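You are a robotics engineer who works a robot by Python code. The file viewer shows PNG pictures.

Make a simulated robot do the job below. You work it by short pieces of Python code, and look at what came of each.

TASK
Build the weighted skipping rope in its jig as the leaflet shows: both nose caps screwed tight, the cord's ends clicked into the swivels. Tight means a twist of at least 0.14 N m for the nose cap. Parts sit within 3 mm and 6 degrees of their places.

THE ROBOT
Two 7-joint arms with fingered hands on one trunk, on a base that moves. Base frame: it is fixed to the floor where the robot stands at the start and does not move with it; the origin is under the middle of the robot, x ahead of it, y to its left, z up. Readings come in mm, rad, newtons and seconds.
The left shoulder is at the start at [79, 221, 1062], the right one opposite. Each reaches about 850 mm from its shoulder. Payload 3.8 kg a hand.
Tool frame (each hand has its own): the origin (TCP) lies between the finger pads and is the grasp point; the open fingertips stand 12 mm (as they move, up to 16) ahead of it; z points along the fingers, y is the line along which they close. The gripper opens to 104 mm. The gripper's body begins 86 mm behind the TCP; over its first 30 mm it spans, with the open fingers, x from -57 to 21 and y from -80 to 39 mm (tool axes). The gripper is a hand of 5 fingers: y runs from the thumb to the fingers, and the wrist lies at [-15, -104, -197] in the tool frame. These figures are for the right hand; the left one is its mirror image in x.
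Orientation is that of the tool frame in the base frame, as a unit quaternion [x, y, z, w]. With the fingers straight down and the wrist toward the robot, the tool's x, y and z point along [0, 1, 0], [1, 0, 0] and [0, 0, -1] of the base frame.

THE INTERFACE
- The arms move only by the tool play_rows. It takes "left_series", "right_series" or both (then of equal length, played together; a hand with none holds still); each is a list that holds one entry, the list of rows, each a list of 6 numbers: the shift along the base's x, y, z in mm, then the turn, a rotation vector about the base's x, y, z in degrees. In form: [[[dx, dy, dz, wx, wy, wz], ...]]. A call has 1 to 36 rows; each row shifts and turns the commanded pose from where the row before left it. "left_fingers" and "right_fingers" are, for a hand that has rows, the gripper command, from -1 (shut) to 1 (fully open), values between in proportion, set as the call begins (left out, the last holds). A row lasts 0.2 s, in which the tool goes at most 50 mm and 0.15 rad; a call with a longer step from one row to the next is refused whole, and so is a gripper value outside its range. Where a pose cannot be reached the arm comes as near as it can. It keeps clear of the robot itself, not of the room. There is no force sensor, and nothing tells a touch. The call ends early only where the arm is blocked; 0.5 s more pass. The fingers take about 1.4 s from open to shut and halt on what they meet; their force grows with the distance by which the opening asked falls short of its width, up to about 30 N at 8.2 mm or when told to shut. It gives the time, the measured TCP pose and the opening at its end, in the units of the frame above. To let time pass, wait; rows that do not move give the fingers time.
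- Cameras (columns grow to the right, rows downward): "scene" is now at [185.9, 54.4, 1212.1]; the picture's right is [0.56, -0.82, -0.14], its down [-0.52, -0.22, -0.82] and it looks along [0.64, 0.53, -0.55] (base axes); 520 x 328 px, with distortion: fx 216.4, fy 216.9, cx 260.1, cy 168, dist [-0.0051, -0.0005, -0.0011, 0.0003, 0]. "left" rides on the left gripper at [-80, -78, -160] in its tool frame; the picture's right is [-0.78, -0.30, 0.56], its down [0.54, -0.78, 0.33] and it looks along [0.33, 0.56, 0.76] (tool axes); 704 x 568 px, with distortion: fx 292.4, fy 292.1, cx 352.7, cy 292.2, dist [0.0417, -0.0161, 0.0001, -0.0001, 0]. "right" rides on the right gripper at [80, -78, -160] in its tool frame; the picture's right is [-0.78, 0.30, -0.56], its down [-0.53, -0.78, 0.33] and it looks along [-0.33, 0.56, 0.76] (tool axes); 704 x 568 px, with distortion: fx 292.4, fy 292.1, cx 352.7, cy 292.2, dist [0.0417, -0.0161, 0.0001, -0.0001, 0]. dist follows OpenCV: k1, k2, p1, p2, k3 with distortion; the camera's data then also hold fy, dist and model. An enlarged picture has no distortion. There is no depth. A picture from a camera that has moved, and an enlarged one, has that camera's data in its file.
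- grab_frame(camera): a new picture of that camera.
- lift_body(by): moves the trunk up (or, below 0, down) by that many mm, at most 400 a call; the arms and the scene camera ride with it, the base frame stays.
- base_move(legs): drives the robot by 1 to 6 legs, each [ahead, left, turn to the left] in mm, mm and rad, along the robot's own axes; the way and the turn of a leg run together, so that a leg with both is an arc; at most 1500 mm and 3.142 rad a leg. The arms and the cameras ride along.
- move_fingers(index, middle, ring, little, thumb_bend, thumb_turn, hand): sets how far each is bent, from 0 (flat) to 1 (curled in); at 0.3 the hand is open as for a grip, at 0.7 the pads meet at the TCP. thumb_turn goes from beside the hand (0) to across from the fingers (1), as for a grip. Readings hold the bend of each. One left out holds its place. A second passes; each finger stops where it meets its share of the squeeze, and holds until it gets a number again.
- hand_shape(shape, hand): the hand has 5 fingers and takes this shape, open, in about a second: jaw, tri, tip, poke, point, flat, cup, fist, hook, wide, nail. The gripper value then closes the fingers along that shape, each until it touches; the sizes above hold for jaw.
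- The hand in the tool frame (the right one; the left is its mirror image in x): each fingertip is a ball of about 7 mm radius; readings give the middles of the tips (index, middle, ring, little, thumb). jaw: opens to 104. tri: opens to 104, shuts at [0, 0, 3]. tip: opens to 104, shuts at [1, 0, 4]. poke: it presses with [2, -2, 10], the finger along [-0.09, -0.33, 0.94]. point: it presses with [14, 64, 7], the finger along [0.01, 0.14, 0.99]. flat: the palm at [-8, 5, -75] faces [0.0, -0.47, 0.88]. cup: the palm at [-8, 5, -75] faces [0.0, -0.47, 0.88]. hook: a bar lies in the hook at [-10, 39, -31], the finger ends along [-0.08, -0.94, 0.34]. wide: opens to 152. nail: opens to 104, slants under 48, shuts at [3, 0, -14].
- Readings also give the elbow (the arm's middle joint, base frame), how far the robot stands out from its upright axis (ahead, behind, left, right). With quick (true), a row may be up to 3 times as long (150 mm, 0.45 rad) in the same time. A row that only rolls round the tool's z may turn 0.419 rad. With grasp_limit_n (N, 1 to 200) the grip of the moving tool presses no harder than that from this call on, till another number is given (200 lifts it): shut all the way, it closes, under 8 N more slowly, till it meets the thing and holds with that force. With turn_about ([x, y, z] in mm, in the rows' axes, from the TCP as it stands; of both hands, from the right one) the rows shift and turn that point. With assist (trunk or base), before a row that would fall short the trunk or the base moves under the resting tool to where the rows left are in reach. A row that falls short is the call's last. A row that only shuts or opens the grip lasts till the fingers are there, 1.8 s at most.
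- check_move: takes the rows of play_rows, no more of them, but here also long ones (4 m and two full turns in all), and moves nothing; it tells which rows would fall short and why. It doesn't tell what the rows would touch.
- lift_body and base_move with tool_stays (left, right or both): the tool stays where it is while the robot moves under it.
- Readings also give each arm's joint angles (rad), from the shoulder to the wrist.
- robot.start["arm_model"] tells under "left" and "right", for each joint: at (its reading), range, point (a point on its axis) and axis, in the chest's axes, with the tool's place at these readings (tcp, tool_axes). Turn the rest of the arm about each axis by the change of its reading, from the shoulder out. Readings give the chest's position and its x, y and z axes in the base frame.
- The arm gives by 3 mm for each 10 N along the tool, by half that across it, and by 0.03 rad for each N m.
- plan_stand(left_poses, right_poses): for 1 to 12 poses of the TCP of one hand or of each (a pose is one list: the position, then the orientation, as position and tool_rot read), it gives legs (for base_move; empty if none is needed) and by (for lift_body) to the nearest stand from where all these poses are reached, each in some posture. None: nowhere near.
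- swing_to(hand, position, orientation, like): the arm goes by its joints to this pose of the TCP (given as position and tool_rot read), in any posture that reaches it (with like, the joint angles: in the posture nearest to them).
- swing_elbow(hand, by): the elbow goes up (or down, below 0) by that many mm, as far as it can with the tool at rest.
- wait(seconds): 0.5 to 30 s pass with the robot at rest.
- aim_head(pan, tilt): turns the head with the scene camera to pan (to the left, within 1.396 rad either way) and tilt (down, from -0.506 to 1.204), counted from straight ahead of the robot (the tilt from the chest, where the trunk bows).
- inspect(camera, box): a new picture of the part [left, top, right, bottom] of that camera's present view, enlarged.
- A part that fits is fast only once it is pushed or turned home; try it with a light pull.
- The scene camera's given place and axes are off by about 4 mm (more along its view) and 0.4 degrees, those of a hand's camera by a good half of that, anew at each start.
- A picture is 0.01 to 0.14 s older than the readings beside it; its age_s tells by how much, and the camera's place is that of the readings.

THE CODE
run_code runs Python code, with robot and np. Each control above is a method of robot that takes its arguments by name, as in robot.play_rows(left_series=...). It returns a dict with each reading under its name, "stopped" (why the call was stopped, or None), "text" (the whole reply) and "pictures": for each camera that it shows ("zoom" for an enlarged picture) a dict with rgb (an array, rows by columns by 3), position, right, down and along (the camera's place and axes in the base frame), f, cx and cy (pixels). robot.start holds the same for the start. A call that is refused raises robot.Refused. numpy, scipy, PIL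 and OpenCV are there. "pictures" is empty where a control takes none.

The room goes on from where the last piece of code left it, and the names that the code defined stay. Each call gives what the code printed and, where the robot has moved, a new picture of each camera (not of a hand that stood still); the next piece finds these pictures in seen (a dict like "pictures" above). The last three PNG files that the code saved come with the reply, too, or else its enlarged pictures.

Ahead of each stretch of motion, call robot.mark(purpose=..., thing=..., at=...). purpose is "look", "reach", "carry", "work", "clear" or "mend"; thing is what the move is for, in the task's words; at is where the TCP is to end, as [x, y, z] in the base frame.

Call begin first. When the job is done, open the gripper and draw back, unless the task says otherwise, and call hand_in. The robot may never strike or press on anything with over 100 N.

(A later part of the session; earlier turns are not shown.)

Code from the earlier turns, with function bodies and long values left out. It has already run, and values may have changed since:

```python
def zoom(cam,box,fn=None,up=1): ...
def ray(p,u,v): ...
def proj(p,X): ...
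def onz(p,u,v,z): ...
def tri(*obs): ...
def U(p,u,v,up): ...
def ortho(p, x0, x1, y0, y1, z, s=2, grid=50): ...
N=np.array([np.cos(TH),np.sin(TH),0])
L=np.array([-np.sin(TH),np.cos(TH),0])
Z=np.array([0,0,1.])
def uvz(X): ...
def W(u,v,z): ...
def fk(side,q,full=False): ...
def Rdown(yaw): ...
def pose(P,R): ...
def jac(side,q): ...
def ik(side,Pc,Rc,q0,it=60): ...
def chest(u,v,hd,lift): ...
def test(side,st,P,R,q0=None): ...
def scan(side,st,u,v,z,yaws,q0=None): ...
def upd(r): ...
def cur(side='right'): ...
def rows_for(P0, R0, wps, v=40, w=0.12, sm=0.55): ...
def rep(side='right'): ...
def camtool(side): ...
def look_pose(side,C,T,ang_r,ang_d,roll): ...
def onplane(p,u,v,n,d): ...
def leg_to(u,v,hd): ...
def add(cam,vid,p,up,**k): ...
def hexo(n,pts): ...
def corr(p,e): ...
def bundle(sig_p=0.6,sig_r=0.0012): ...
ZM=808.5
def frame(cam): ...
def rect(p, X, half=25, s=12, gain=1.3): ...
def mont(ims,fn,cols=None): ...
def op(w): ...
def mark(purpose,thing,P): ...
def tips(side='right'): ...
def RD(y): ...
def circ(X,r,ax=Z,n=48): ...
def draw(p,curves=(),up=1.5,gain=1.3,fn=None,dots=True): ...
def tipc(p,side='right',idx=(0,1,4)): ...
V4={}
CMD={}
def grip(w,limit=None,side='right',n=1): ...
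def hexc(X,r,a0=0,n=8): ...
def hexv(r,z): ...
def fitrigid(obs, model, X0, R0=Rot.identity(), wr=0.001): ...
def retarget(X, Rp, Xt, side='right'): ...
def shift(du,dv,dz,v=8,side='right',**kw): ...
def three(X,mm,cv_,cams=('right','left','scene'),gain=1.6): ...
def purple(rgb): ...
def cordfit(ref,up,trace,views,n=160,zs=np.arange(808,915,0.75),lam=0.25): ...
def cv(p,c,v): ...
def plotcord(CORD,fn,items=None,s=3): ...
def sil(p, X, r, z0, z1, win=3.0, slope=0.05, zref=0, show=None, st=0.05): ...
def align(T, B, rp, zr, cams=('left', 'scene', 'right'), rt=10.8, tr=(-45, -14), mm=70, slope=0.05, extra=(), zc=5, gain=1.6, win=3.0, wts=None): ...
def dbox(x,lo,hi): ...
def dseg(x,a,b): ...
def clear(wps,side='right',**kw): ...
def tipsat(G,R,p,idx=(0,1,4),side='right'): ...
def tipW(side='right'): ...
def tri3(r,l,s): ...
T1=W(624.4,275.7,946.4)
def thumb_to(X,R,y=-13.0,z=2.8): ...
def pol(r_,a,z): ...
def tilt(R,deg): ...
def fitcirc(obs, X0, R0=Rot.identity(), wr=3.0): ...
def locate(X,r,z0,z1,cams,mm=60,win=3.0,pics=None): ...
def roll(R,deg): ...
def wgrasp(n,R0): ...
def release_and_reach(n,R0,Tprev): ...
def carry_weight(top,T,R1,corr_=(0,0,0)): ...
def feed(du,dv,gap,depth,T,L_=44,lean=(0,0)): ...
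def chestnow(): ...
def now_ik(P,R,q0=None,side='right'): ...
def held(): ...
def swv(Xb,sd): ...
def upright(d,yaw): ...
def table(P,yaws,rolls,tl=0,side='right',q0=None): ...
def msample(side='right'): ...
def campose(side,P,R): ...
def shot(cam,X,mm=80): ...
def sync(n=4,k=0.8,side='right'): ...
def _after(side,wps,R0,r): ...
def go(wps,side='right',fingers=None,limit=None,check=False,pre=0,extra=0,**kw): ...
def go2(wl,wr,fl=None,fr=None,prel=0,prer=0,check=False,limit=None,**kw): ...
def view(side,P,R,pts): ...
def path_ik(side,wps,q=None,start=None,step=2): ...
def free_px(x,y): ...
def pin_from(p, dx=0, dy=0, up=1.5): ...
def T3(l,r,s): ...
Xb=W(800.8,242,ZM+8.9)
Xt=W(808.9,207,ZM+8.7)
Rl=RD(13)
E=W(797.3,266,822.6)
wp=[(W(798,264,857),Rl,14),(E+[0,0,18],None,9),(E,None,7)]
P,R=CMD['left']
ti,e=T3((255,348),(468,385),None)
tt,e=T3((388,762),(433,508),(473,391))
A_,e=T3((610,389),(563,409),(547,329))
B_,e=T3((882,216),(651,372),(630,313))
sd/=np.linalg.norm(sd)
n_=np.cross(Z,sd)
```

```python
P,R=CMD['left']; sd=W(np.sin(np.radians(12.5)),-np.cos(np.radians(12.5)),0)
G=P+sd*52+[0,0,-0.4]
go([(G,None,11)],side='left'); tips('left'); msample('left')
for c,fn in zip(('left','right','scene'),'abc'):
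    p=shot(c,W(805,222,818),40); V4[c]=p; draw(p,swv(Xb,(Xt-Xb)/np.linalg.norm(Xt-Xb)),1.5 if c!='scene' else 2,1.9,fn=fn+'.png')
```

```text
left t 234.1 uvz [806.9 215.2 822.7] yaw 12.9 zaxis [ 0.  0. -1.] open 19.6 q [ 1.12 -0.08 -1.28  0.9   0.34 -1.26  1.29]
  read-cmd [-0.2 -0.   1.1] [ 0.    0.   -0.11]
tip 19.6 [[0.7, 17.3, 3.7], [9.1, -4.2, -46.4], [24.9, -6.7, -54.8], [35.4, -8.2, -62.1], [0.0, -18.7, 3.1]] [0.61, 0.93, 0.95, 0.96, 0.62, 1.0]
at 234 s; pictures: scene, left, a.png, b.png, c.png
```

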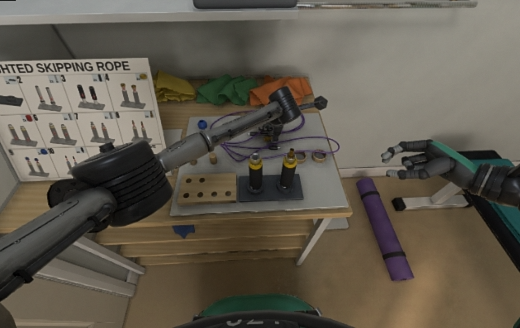

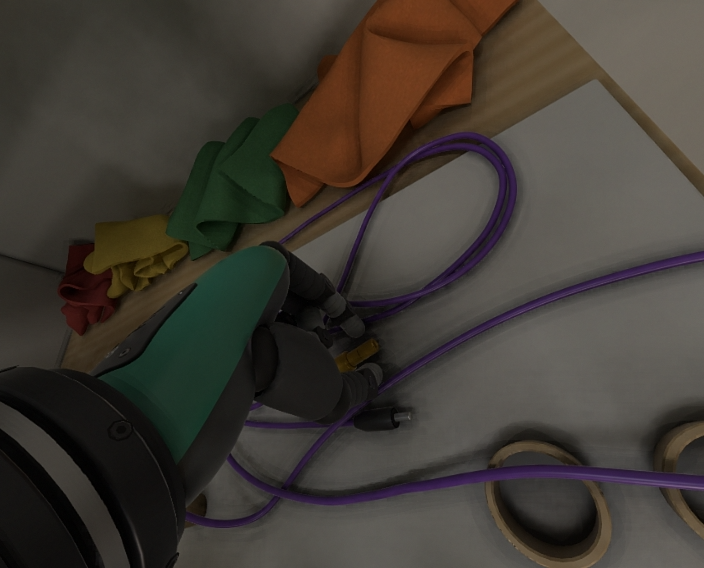

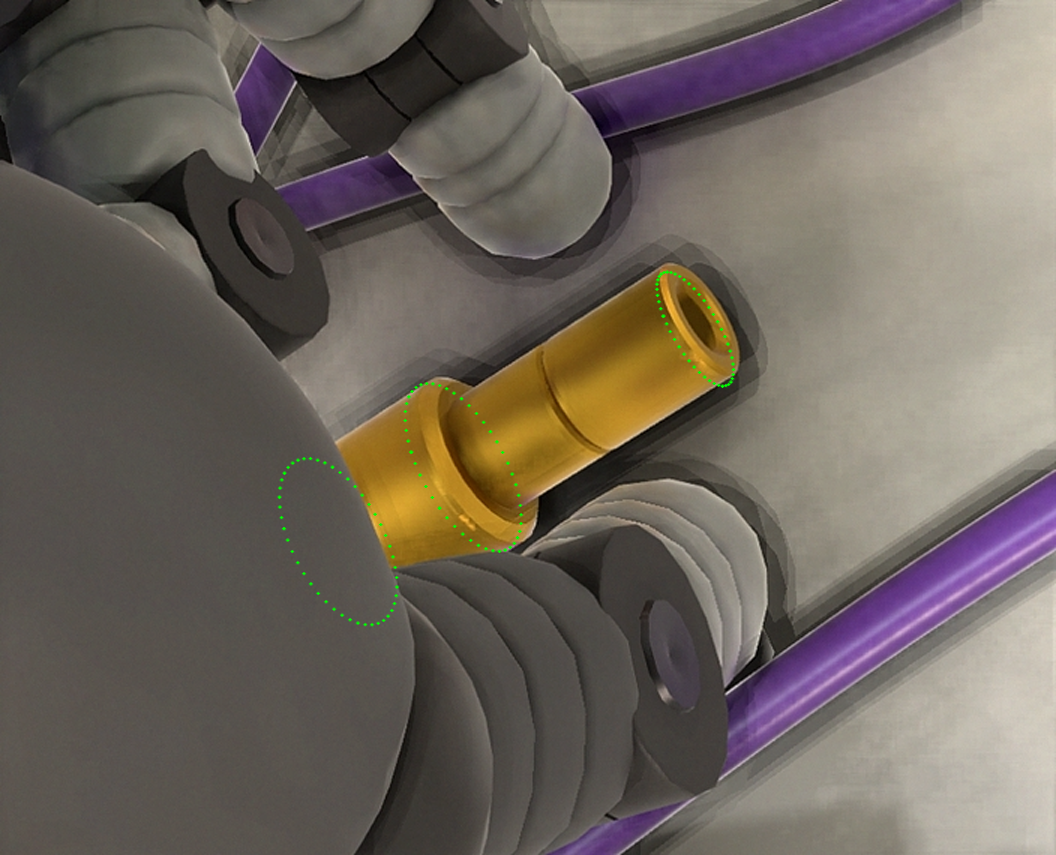

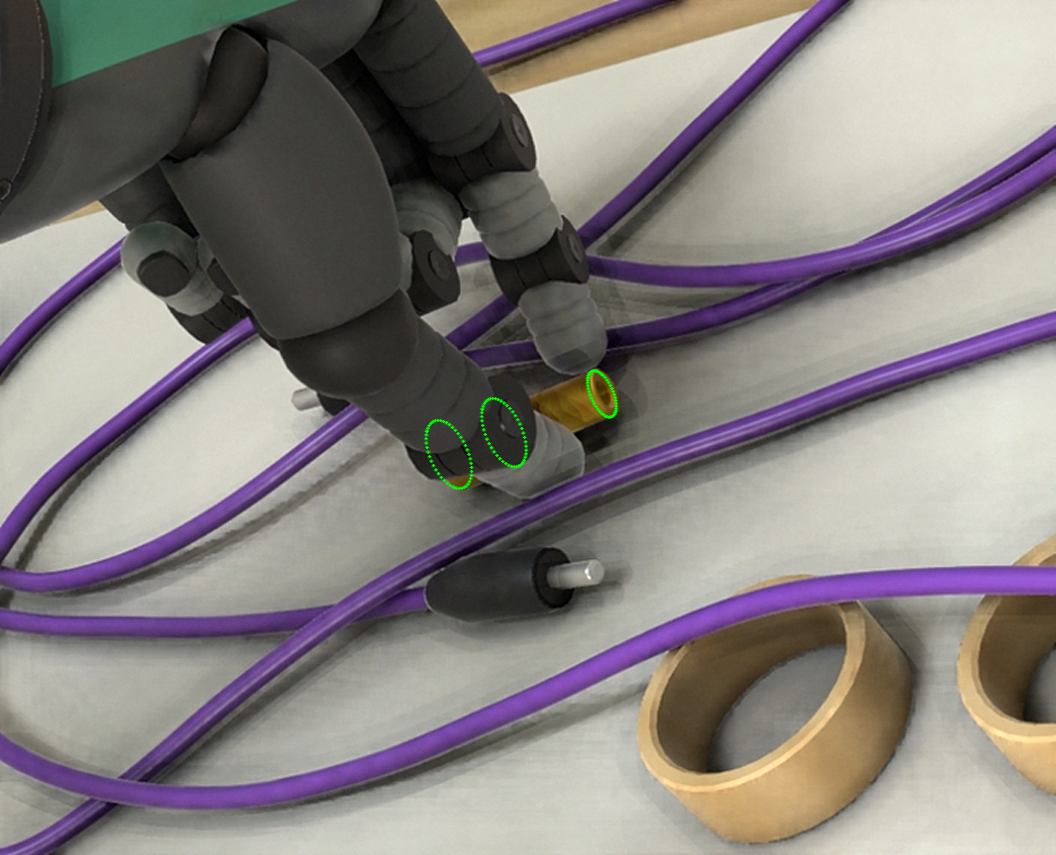

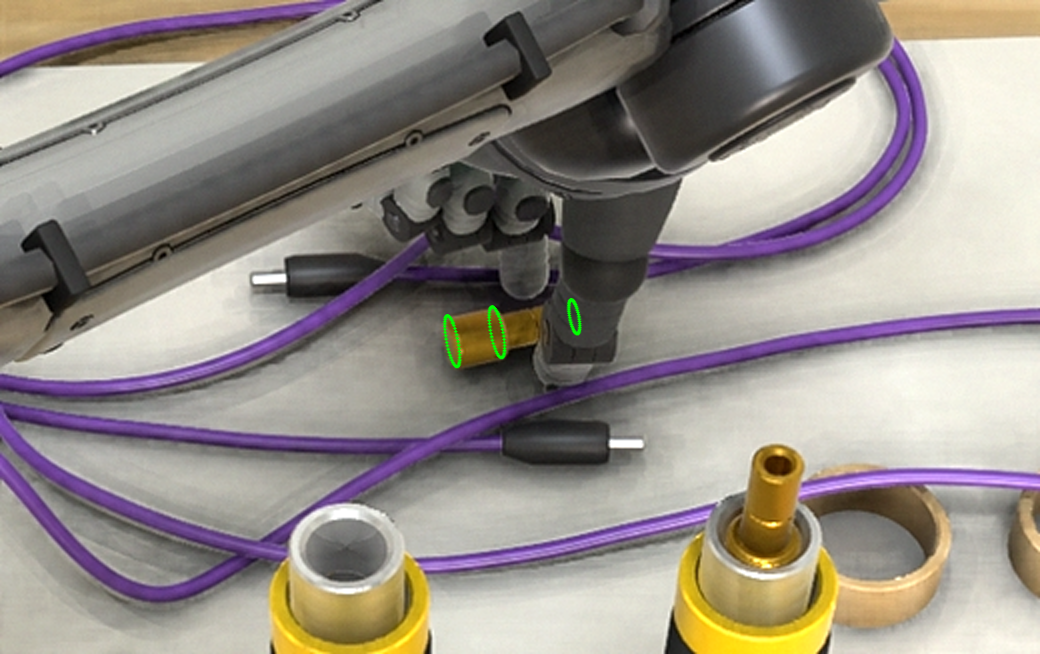

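```python
ti,e=T3((521,171),(571,338),(524,272)); print('index',uvz(ti)-[0,0,ZM],e)
tt,e=T3((660,586),(541,460),(564,357)); print('thumb',uvz(tt)-[0,0,ZM],e)
B_,e=T3((698,323),(602,394),None); print('socket',uvz(B_)-[0,0,ZM],e)
A_,e=T3((472,463),None,(499,332)); print('shoulder',uvz(A_)-[0,0,ZM],e)
sd=(Xt-Xb)/np.linalg.norm(Xt-Xb); n_=np.cross(Z,sd)
print('sides',(ti-B_)@n_-6.6,(tt-B_)@n_+7.6,'s',36+(ti-B_)@sd,36+(tt-B_)@sd)
P,R=CMD['left']; oS=R.inv().apply(B_-sd*36-P); dS=R.inv().apply(sd); print(oS,dS)
def held(side='left'):
    P,R=CMD[side]; return P+R.apply(oS),R.apply(dS)
R1,rl=upright(dS,-15); print(rl)
H=T1+[0,0,4]-R1.apply(oS)
S1=P+W(0,3,26)
wpA=[(W(775,250,905),roll(RD(2),-38)),(H+W(62,4,10),R1)]
sv=CMD['left']; CMD['left']=(S1,R); clear(wpA+[(H,None)],side='left',w=0.14); CMD['left']=sv
go([(S1,None)]+wpA+[(H,None)],side='left',check=True,w=0.14); print(uvz(H))
```

```text
index [824.8 219.6  10.3] [0.2, 0.2, 0.1]
thumb [790.4 211.7  12. ] [0.2, 0.2, 0.1]
socket [809.2 207.3   8.3] [0.2, 0.2]
shoulder [803.9 228.1   8.7] [0.0, 0.0]
sides 11.43389227446035 -9.698068996316097 s 27.54692054810267 27.4198887898063
[27.78426595  0.25389556  4.59958591] [-9.99984362e-01  5.31949734e-04  5.56705809e-03]
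-90.31897062543817
clearance {'shelf': 130, 'tray': 149, 'leaflet': 66, 'handles': 14, 'other': 143, 'mat': 63}
16 rows: every row is in reach
[625.4 280.4 978.2]
at 234 s; pictures: scene
```

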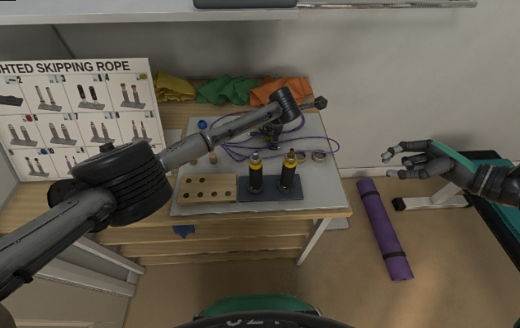

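```python
P,R=CMD['left']
go([(P+n_*0.7+[0,0,-2.7],tilt(R,2),2)],side='left',extra=1); tips('left'); msample('left')
for c,fn in zip(('left','right','scene'),'abc'):
    p=shot(c,W(805,222,818),40); V4[c]=p; draw(p,[],1.5 if c!='scene' else 2,1.9,fn=fn+'.png')
```

```text
left t 235.4 uvz [808.  214.8 820.2] yaw 13.0 zaxis [ 0.031  0.006 -1.   ] open 20.2 q [ 1.16 -0.06 -1.4   0.92  0.39 -1.24  1.37]
  read-cmd [ 0.3 -0.6  1.3] [-0.16  0.13 -0.01]
tip 20.2 [[-1.1, 10.3, 1.6], [9.0, -3.5, -49.3], [24.7, -6.7, -58.2], [35.5, -8.0, -64.6], [-0.9, -10.3, 1.6]] [0.7, 0.95, 0.97, 0.98, 0.63, 1.0]
at 236 s; pictures: scene, a.png, b.png, c.png
```

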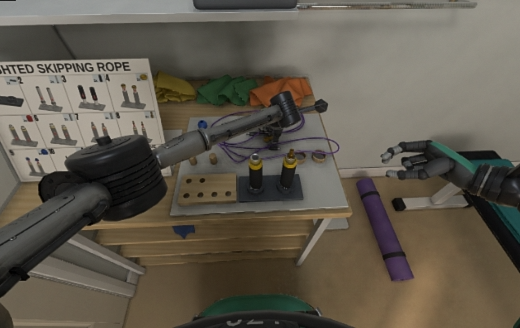

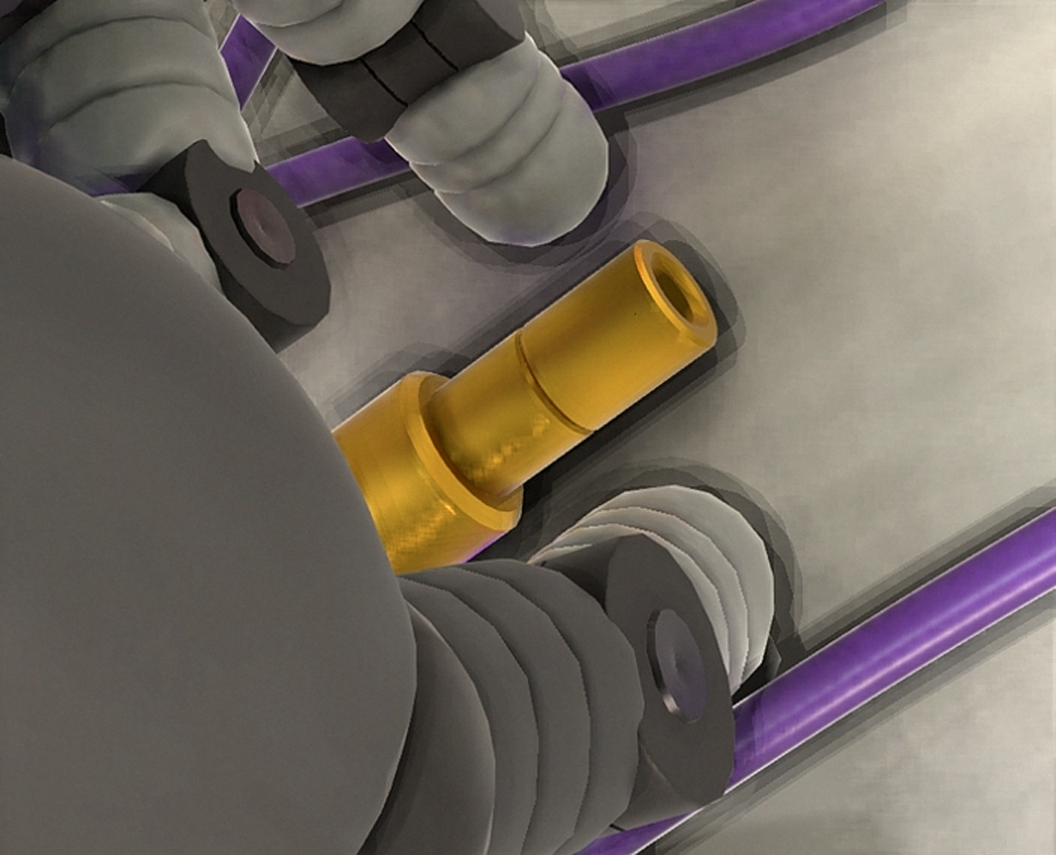

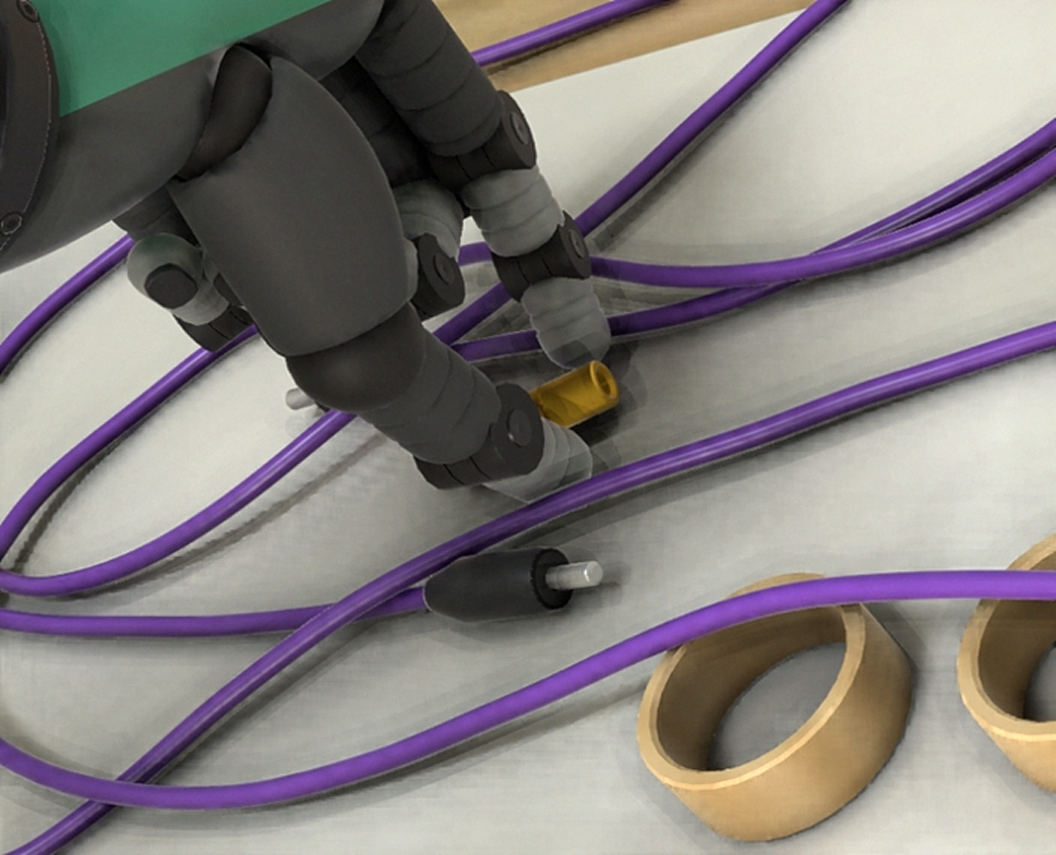

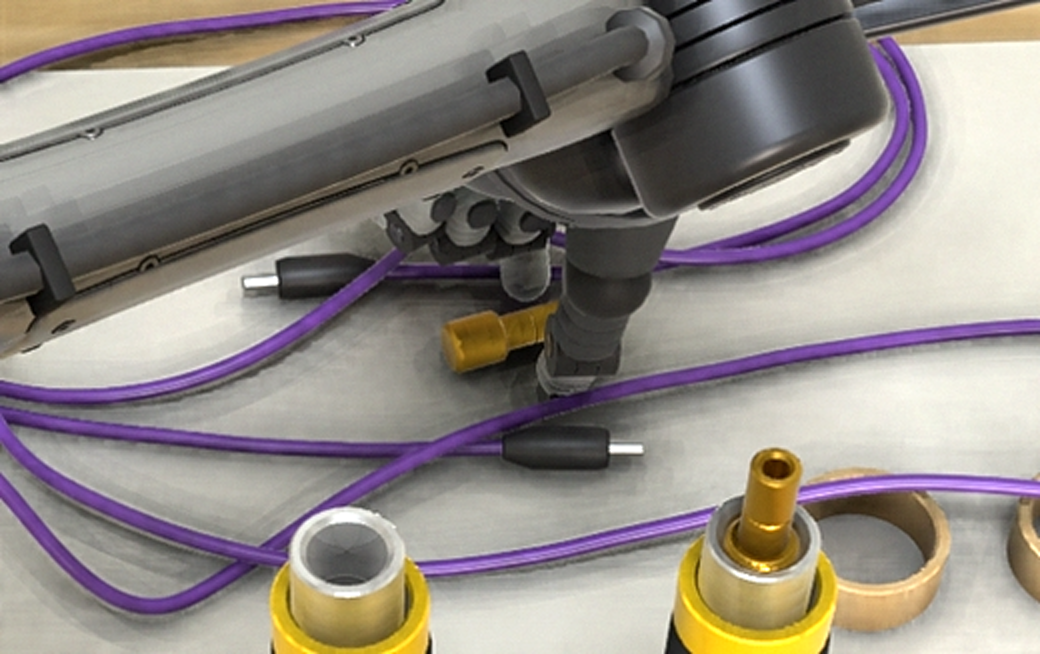

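```python
r=robot.grab_frame(camera='left'); print([k for k in r if k!='pictures']); print(r.get('left_fingertips'),r.get('left_opening'),r.get('time'))
ti,e=T3((520,160),(575,333),(525,274)); print('index',uvz(ti)-[0,0,ZM],e)
tt,e=T3((666,593),(549,465),(567,369)); print('thumb',uvz(tt)-[0,0,ZM],e)
B_,e=T3((677,292),(602,384),None); print('socket',uvz(B_)-[0,0,ZM],e)
A_,e=T3((458,452),None,(499,336)); print('shoulder',uvz(A_)-[0,0,ZM],e)
sd=B_-A_; sd[2]=0; sd/=np.linalg.norm(sd); n_=np.cross(Z,sd); print('yaw',np.degrees(np.arctan2(sd@N,-sd@L)))
print('sides',(ti-B_)@n_-6.6,(tt-B_)@n_+7.6,'s',36+(ti-B_)@sd,36+(tt-B_)@sd)
```

```text
['stopped', 'text', 'taken']
None None None
index [825.3 219.1   9.9] [0.4, 1.0, 0.7]
thumb [789.6 210.9   9.9] [0.3, 0.9, 1.0]
socket [810.6 206.9   9.6] [0.2, 0.2]
shoulder [804.3 228.3   7.3] [0.5, 0.5]
yaw 16.427456403189737
sides 10.971432267183035 -11.431996159244166 s 28.46045305871759 26.182509373851467
at 236 s; pictures: none, as the robot has not moved
```

```python
P,R=CMD['left']
def grip(w,limit=None,side='right',n=1):
    a={side+'_series':[[[0.]*6]*n],side+'_fingers':(-1. if w is None else op(w))}
    if limit: a['grasp_limit_n']=limit
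    r=upd(robot.play_rows(**a)); rep(side); tips(side); return r
grip(5.5,limit=2,side='left')
Xb=B_-sd*36; Xb[2]=ZM+8.6
for c,fn in zip(('left','right'),'ab'):
    p=shot(c,W(805,222,818),40); V4[c]=p; draw(p,swv(Xb,sd),1.5,1.9,fn=fn+'.png')
```

```text
left t 236.8 uvz [805.6 212.4 822.3] yaw 12.8 zaxis [ 0.031  0.003 -1.   ] open 8.3 q [ 1.16 -0.06 -1.4   0.93  0.39 -1.24  1.37]
tip 8.3 [[-0.6, 9.4, 4.2], [8.8, -3.9, -47.3], [25.4, -5.9, -55.5], [36.2, -7.7, -61.7], [0.9, -17.1, 4.1]] [0.66, 0.93, 0.95, 0.96, 0.65, 1.0]
at 238 s; pictures: scene, left, a.png, b.png
```

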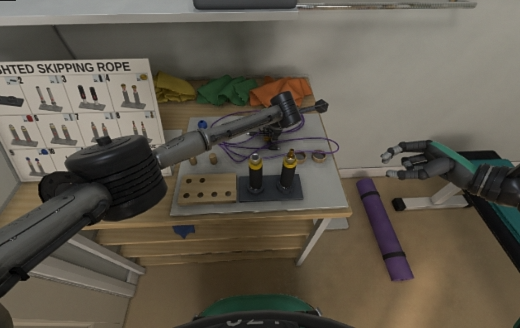

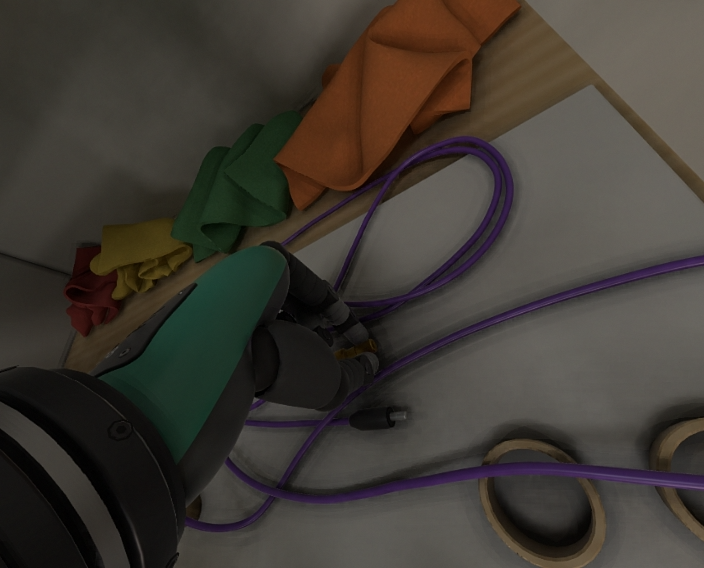

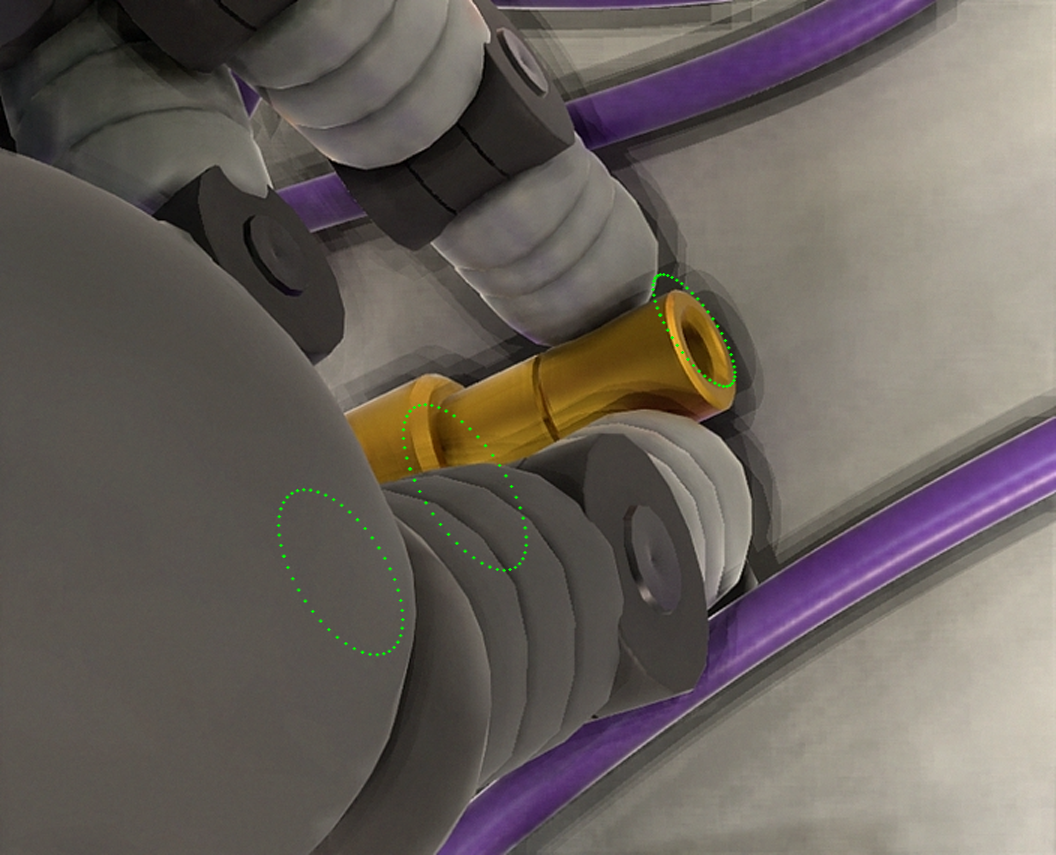

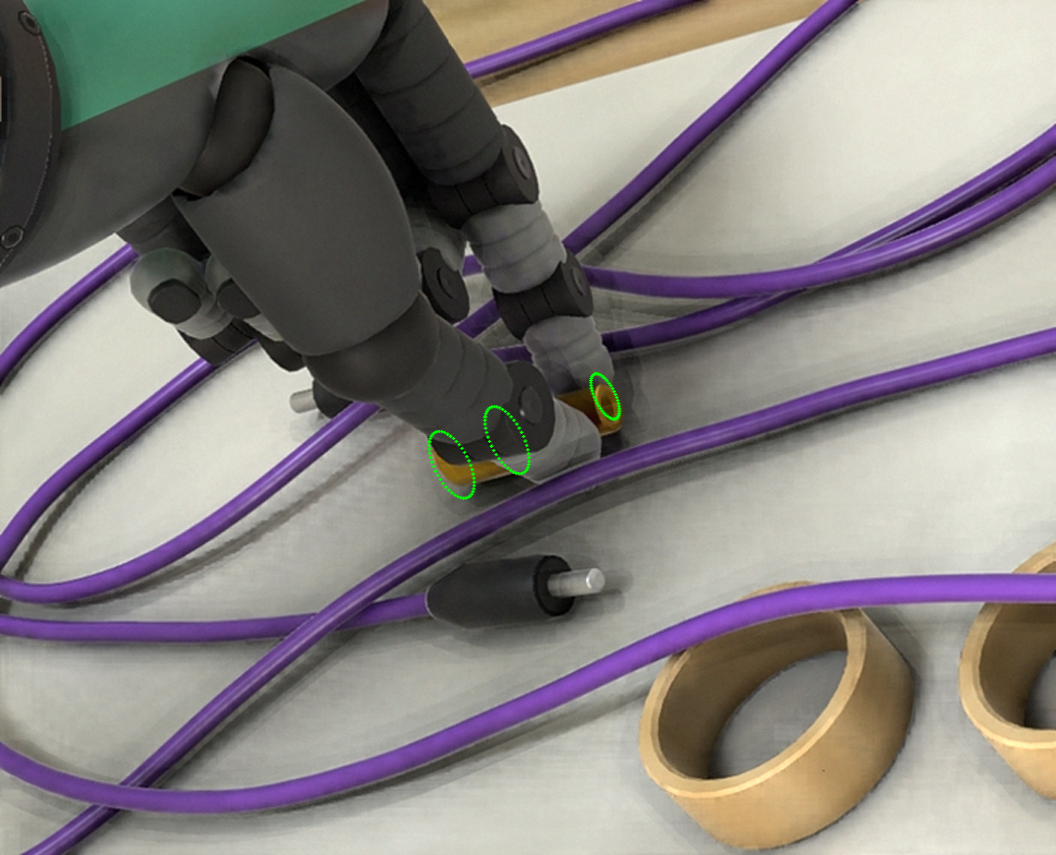

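```python
ti,e=T3((572,262),(577,370),None); print('index',uvz(ti)-[0,0,ZM],e)
tt,e=T3((644,516),(557,440),None); print('thumb',uvz(tt)-[0,0,ZM],e)
B_,e=T3((700,351),(607,412),None); print('socket',uvz(B_)-[0,0,ZM],e)
p=shot('scene',W(805,222,818),40); V4['scene']=p; draw(p,swv(Xb,sd),2,1.9,fn='a.png')
```

```text
index [818.1 215.8  10.1] [0.1, 0.1]
thumb [797.2 211.2  11.9] [0.2, 0.2]
socket [810.2 209.    4.8] [0.1, 0.1]
at 238 s; pictures: a.png
```

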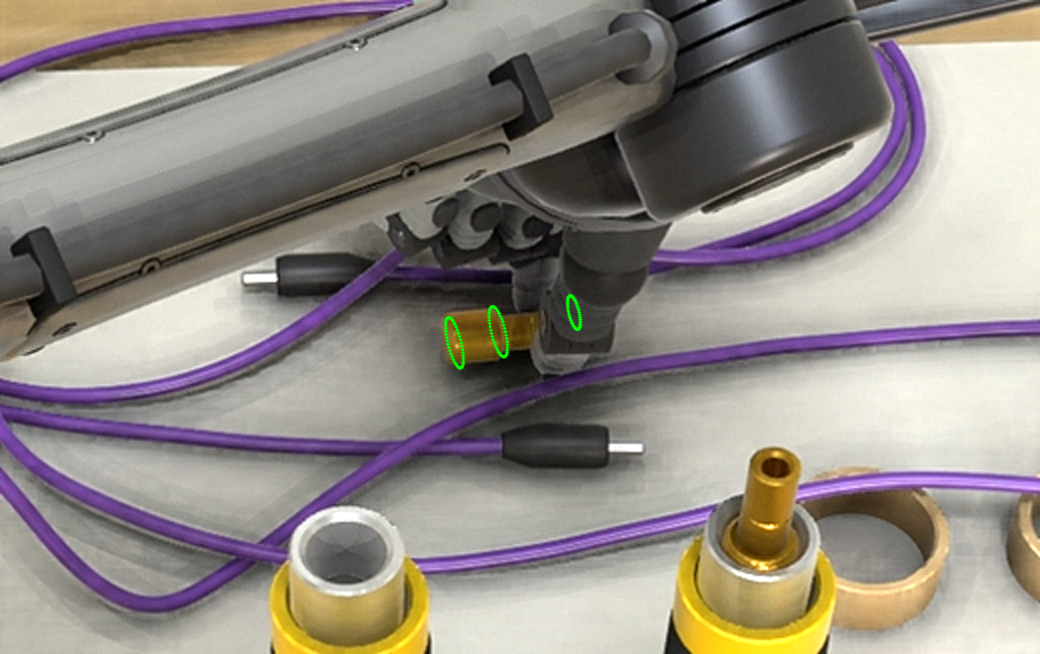

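```python
P,R=CMD['left']; sd=W(np.sin(np.radians(12)),-np.cos(np.radians(12)),0)
G=P-sd*16.5+[0,0,1.7]; mark('mend','swivel',G)
go([(P+[0,0,1.7],None,1.5),(G,None,7)],side='left',fingers=op(22),pre=2,sm=0.4); tips('left'); msample('left')
for c,fn in zip(('left','right','scene'),'abc'):
    p=shot(c,W(805,228,818),40); V4[c]=p; draw(p,[],1.5 if c!='scene' else 2,1.9,fn=fn+'.png')
```

```text
left t 240.0 uvz [804.7 229.9 821.1] yaw 12.8 zaxis [ 0.031  0.003 -1.   ] open 20.7 q [ 1.2   0.01 -1.46  1.01  0.45 -1.24  1.42]
  read-cmd [ 0.4 -1.7  0.5] [-0.32  0.1  -0.17]
tip 20.7 [[-0.1, 18.0, 4.8], [8.8, -3.9, -47.3], [24.6, -7.1, -56.2], [37.4, -8.3, -61.7], [-1.0, -20.0, 2.6]] [0.6, 0.93, 0.95, 0.96, 0.61, 1.0]
at 240 s; pictures: scene, left, a.png, b.png, c.png
```

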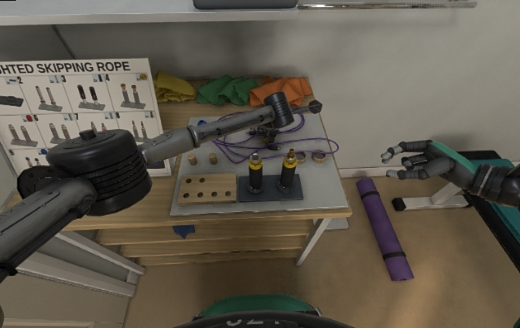

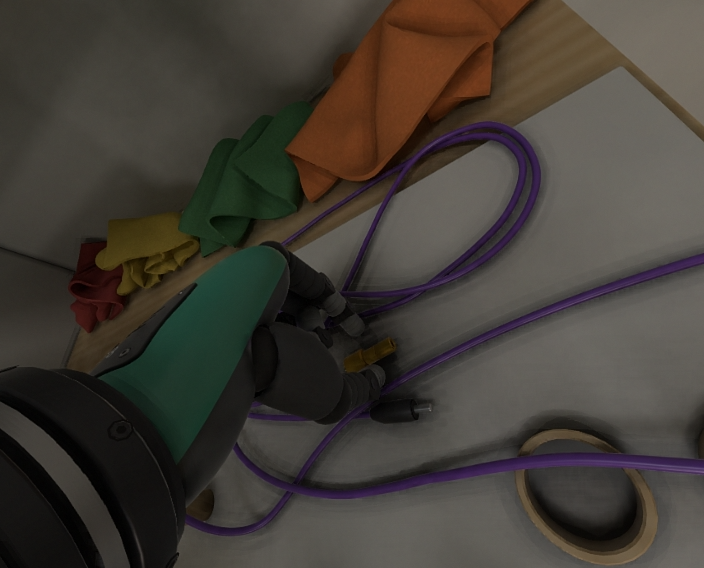

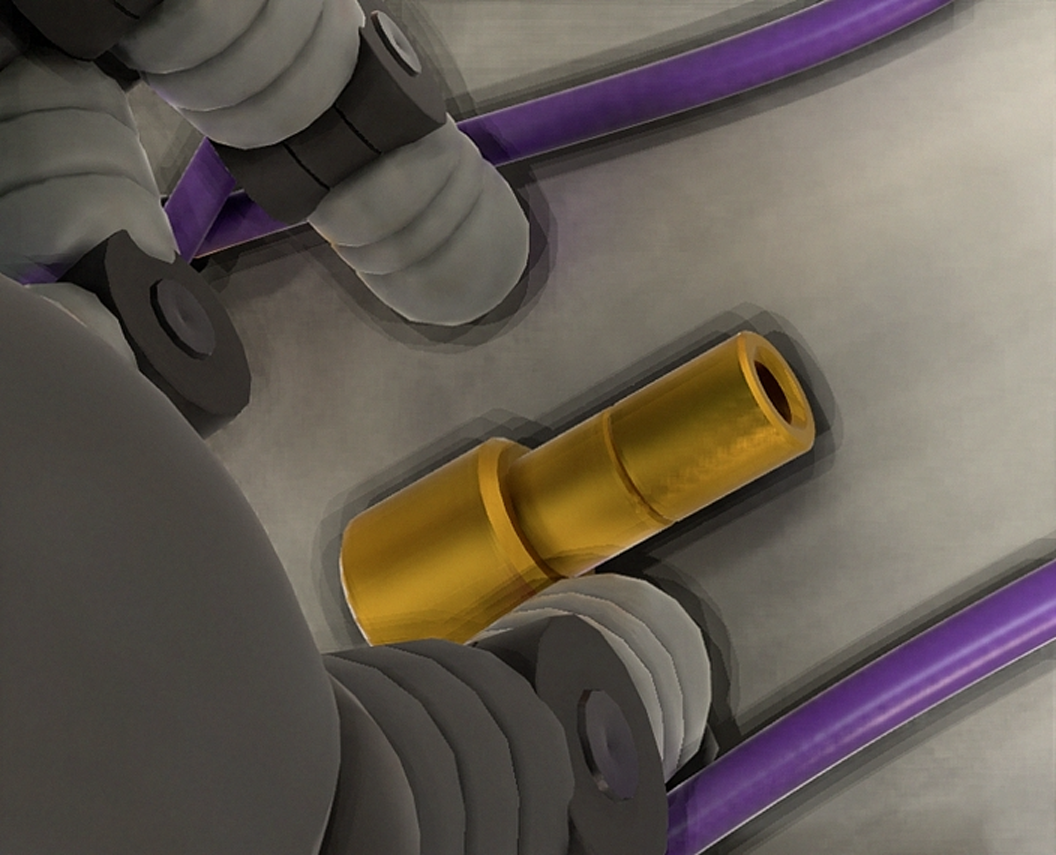

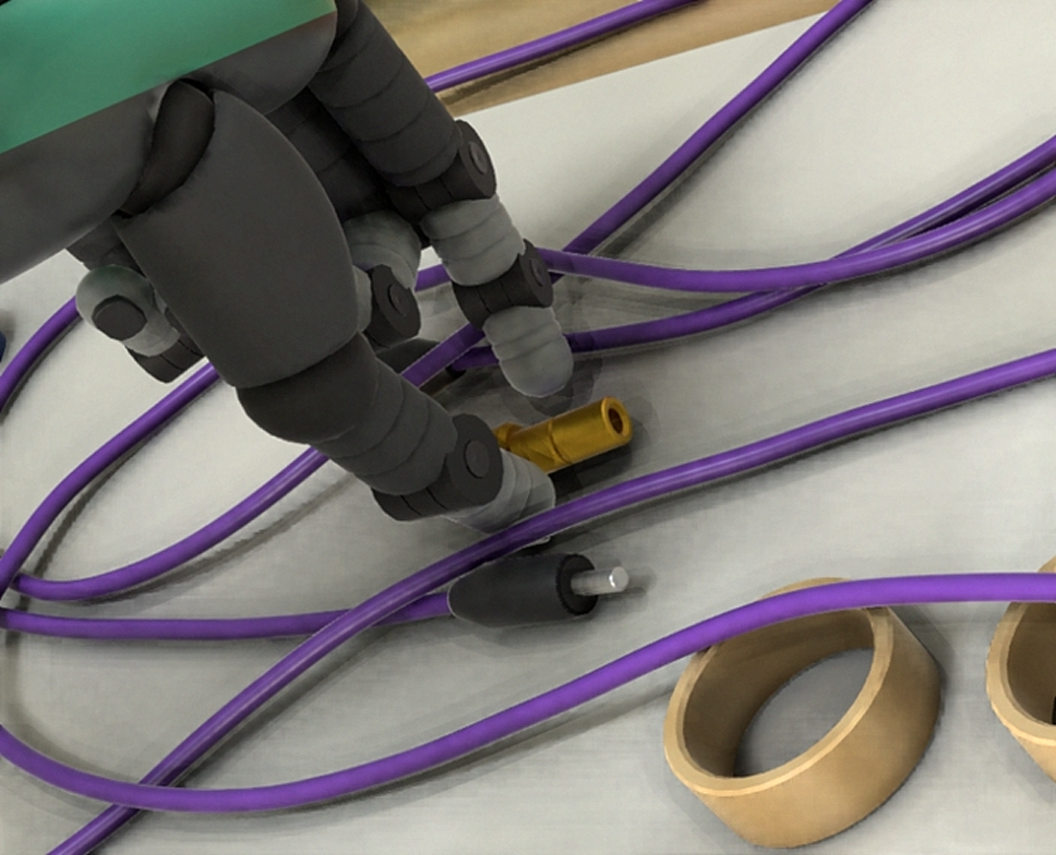

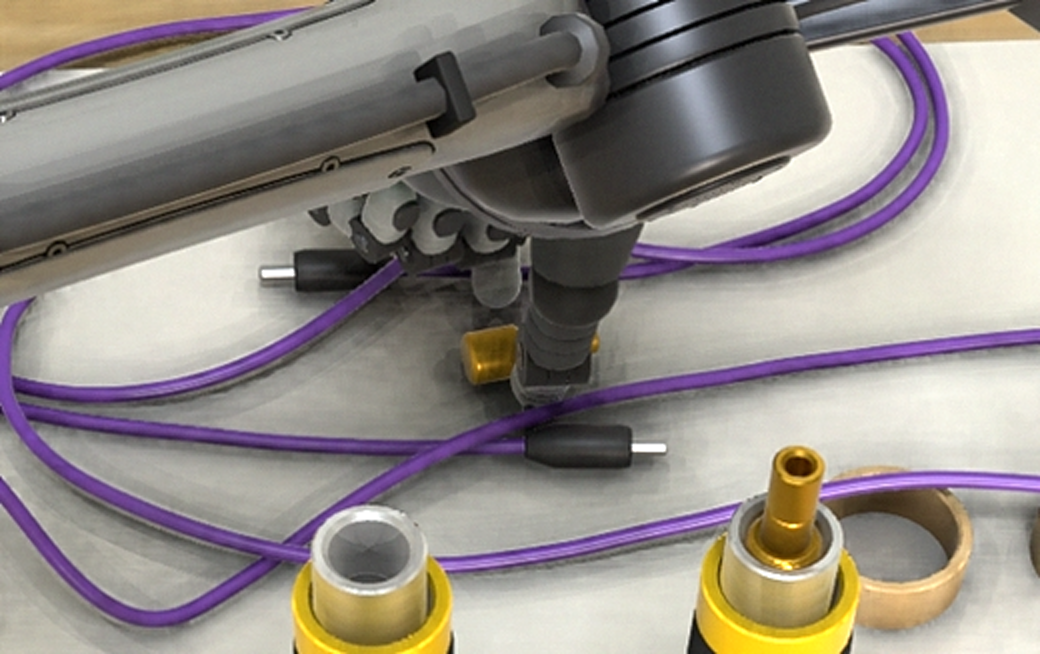

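```python
ti,e=T3((441,240),(537,361),(496,281)); print('index',uvz(ti)-[0,0,ZM],e)
tt,e=T3((603,681),(511,491),(541,378)); print('thumb',uvz(tt)-[0,0,ZM],e)
B_,e=T3((776,389),(616,421),None); print('socket',uvz(B_)-[0,0,ZM],e)
A_,e=T3((398,600),None,(472,358)); print('base end',uvz(A_)-[0,0,ZM],e)
sd=B_-A_; sd[2]=0; sd/=np.linalg.norm(sd); n_=np.cross(Z,sd); print('yaw',np.degrees(np.arctan2(sd@N,-sd@L)))
print('sides',(ti-B_)@n_-6.6,(tt-B_)@n_+7.6,'s',36+(ti-B_)@sd,36+(tt-B_)@sd)
Xb=B_-sd*36
for c,fn in zip(('left','right','scene'),'abc'):
    p=V4[c]; draw(p,swv(Xb,sd)+[(circ(ti,6.6,ti-p['position'],24),2),(circ(tt,7.6,tt-p['position'],24),2)],1.5 if c!='scene' else 2,1.9,fn=fn+'.png')
```

```text
index [822.5 234.2  10.7] [0.9, 0.9, 0.6]
thumb [786.  224.7  11.2] [0.8, 1.2, 1.2]
socket [804.4 210.2   7.3] [0.6, 0.6]
base end [795.6 242.8   8.9] [0.9, 0.9]
yaw 15.082465302090084
sides 17.0620337756122 -6.39672566722362 s 17.56882647247367 17.197562110287784
at 240 s; pictures: a.png, b.png, c.png
```

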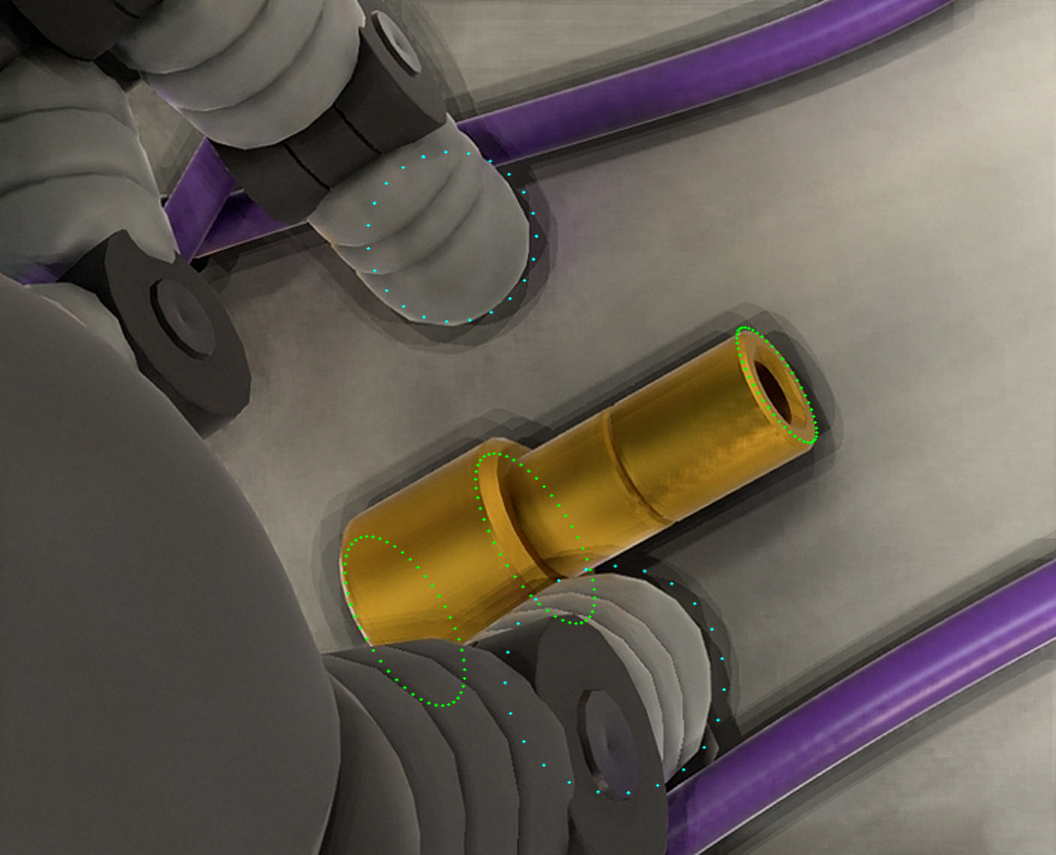

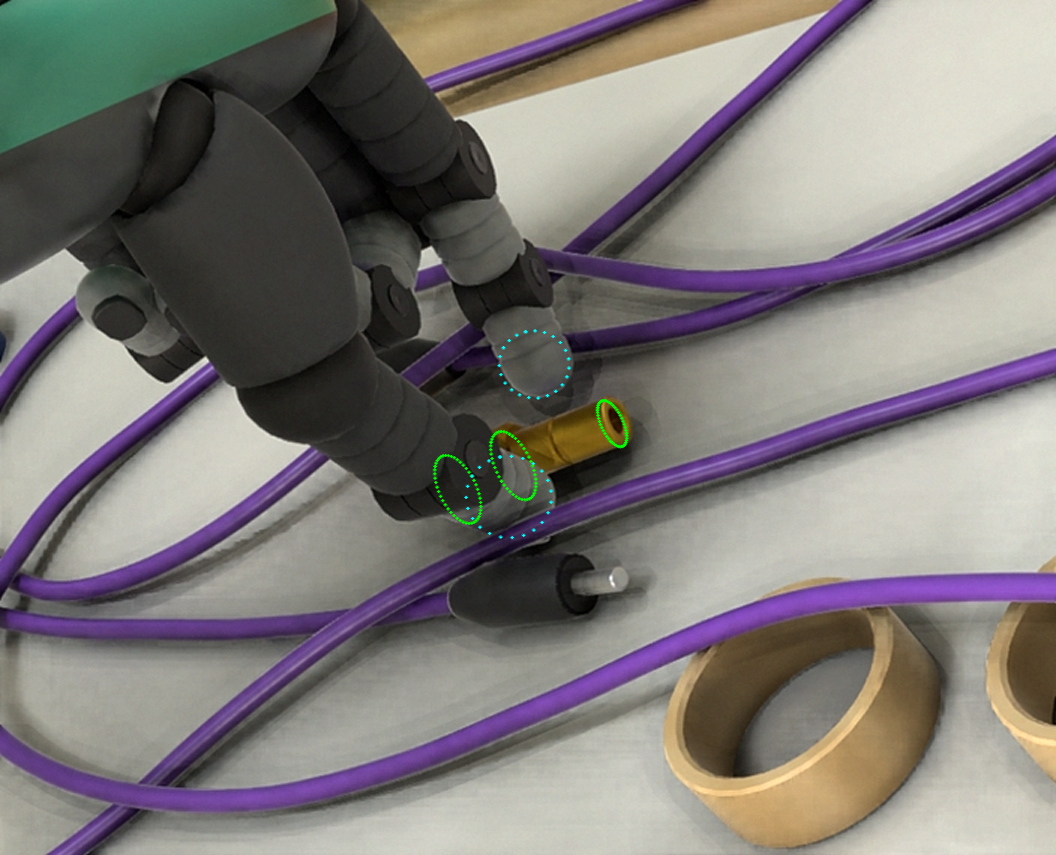

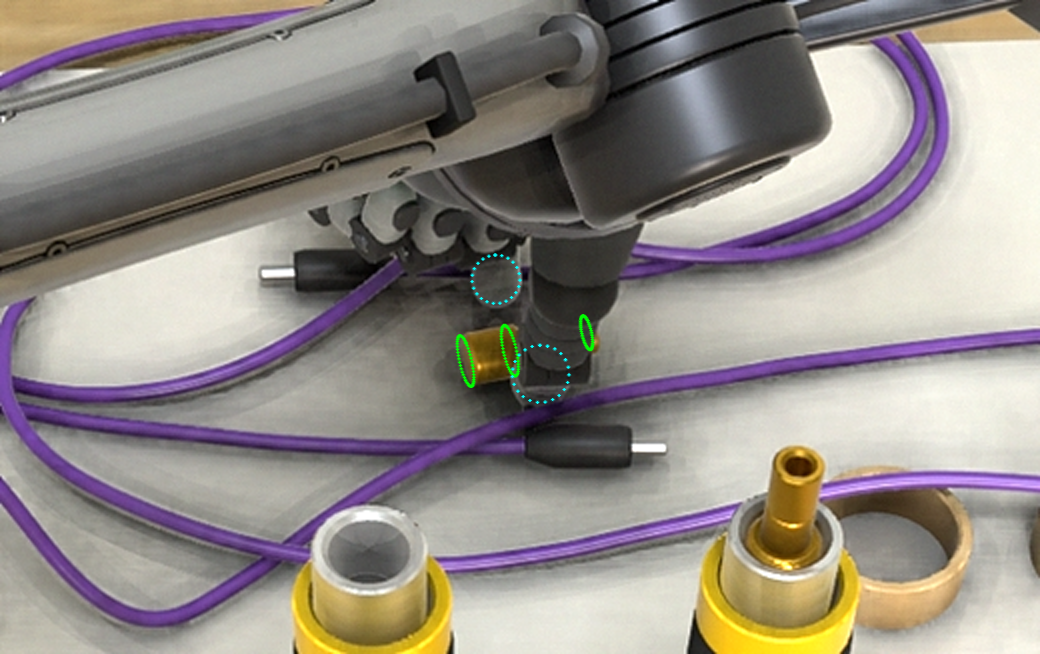

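```python
P,R=CMD['left']; sd=W(np.sin(np.radians(13)),-np.cos(np.radians(13)),0); n_=np.cross(Z,sd)
G=P-n_*4.6-sd*6.8+[0,0,-0.9]
go([(P-n_*3-sd*1,None,3),(G,None,4)],side='left',sm=0.4); grip(8,limit=2.5,side='left')
for c,fn in zip(('left','right','scene'),'abc'):
    p=shot(c,W(800,228,818),36); V4[c]=p; draw(p,[],1.5 if c!='scene' else 2,1.9,fn=fn+'.png')
```

```text
left t 241.3 uvz [798.  234.4 822.3] yaw 12.8 zaxis [ 0.031  0.006 -0.999] open 21.7 q [ 1.19  0.04 -1.47  1.07  0.44 -1.26  1.43]
  read-cmd [-0.3 -2.7  2.6] [-0.16  0.13 -0.17]
left t 242.0 uvz [797.2 235.7 820.7] yaw 13.0 zaxis [ 0.028  0.006 -1.   ] open 9.2 q [ 1.19  0.05 -1.46  1.07  0.45 -1.26  1.43]
tip 9.2 [[-1.2, 10.1, 4.2], [8.8, -3.9, -47.3], [24.6, -7.1, -56.2], [37.4, -8.3, -61.7], [0.1, -15.0, 2.8]] [0.66, 0.93, 0.95, 0.96, 0.65, 1.0]
at 242 s; pictures: scene, left, a.png, b.png, c.png
```

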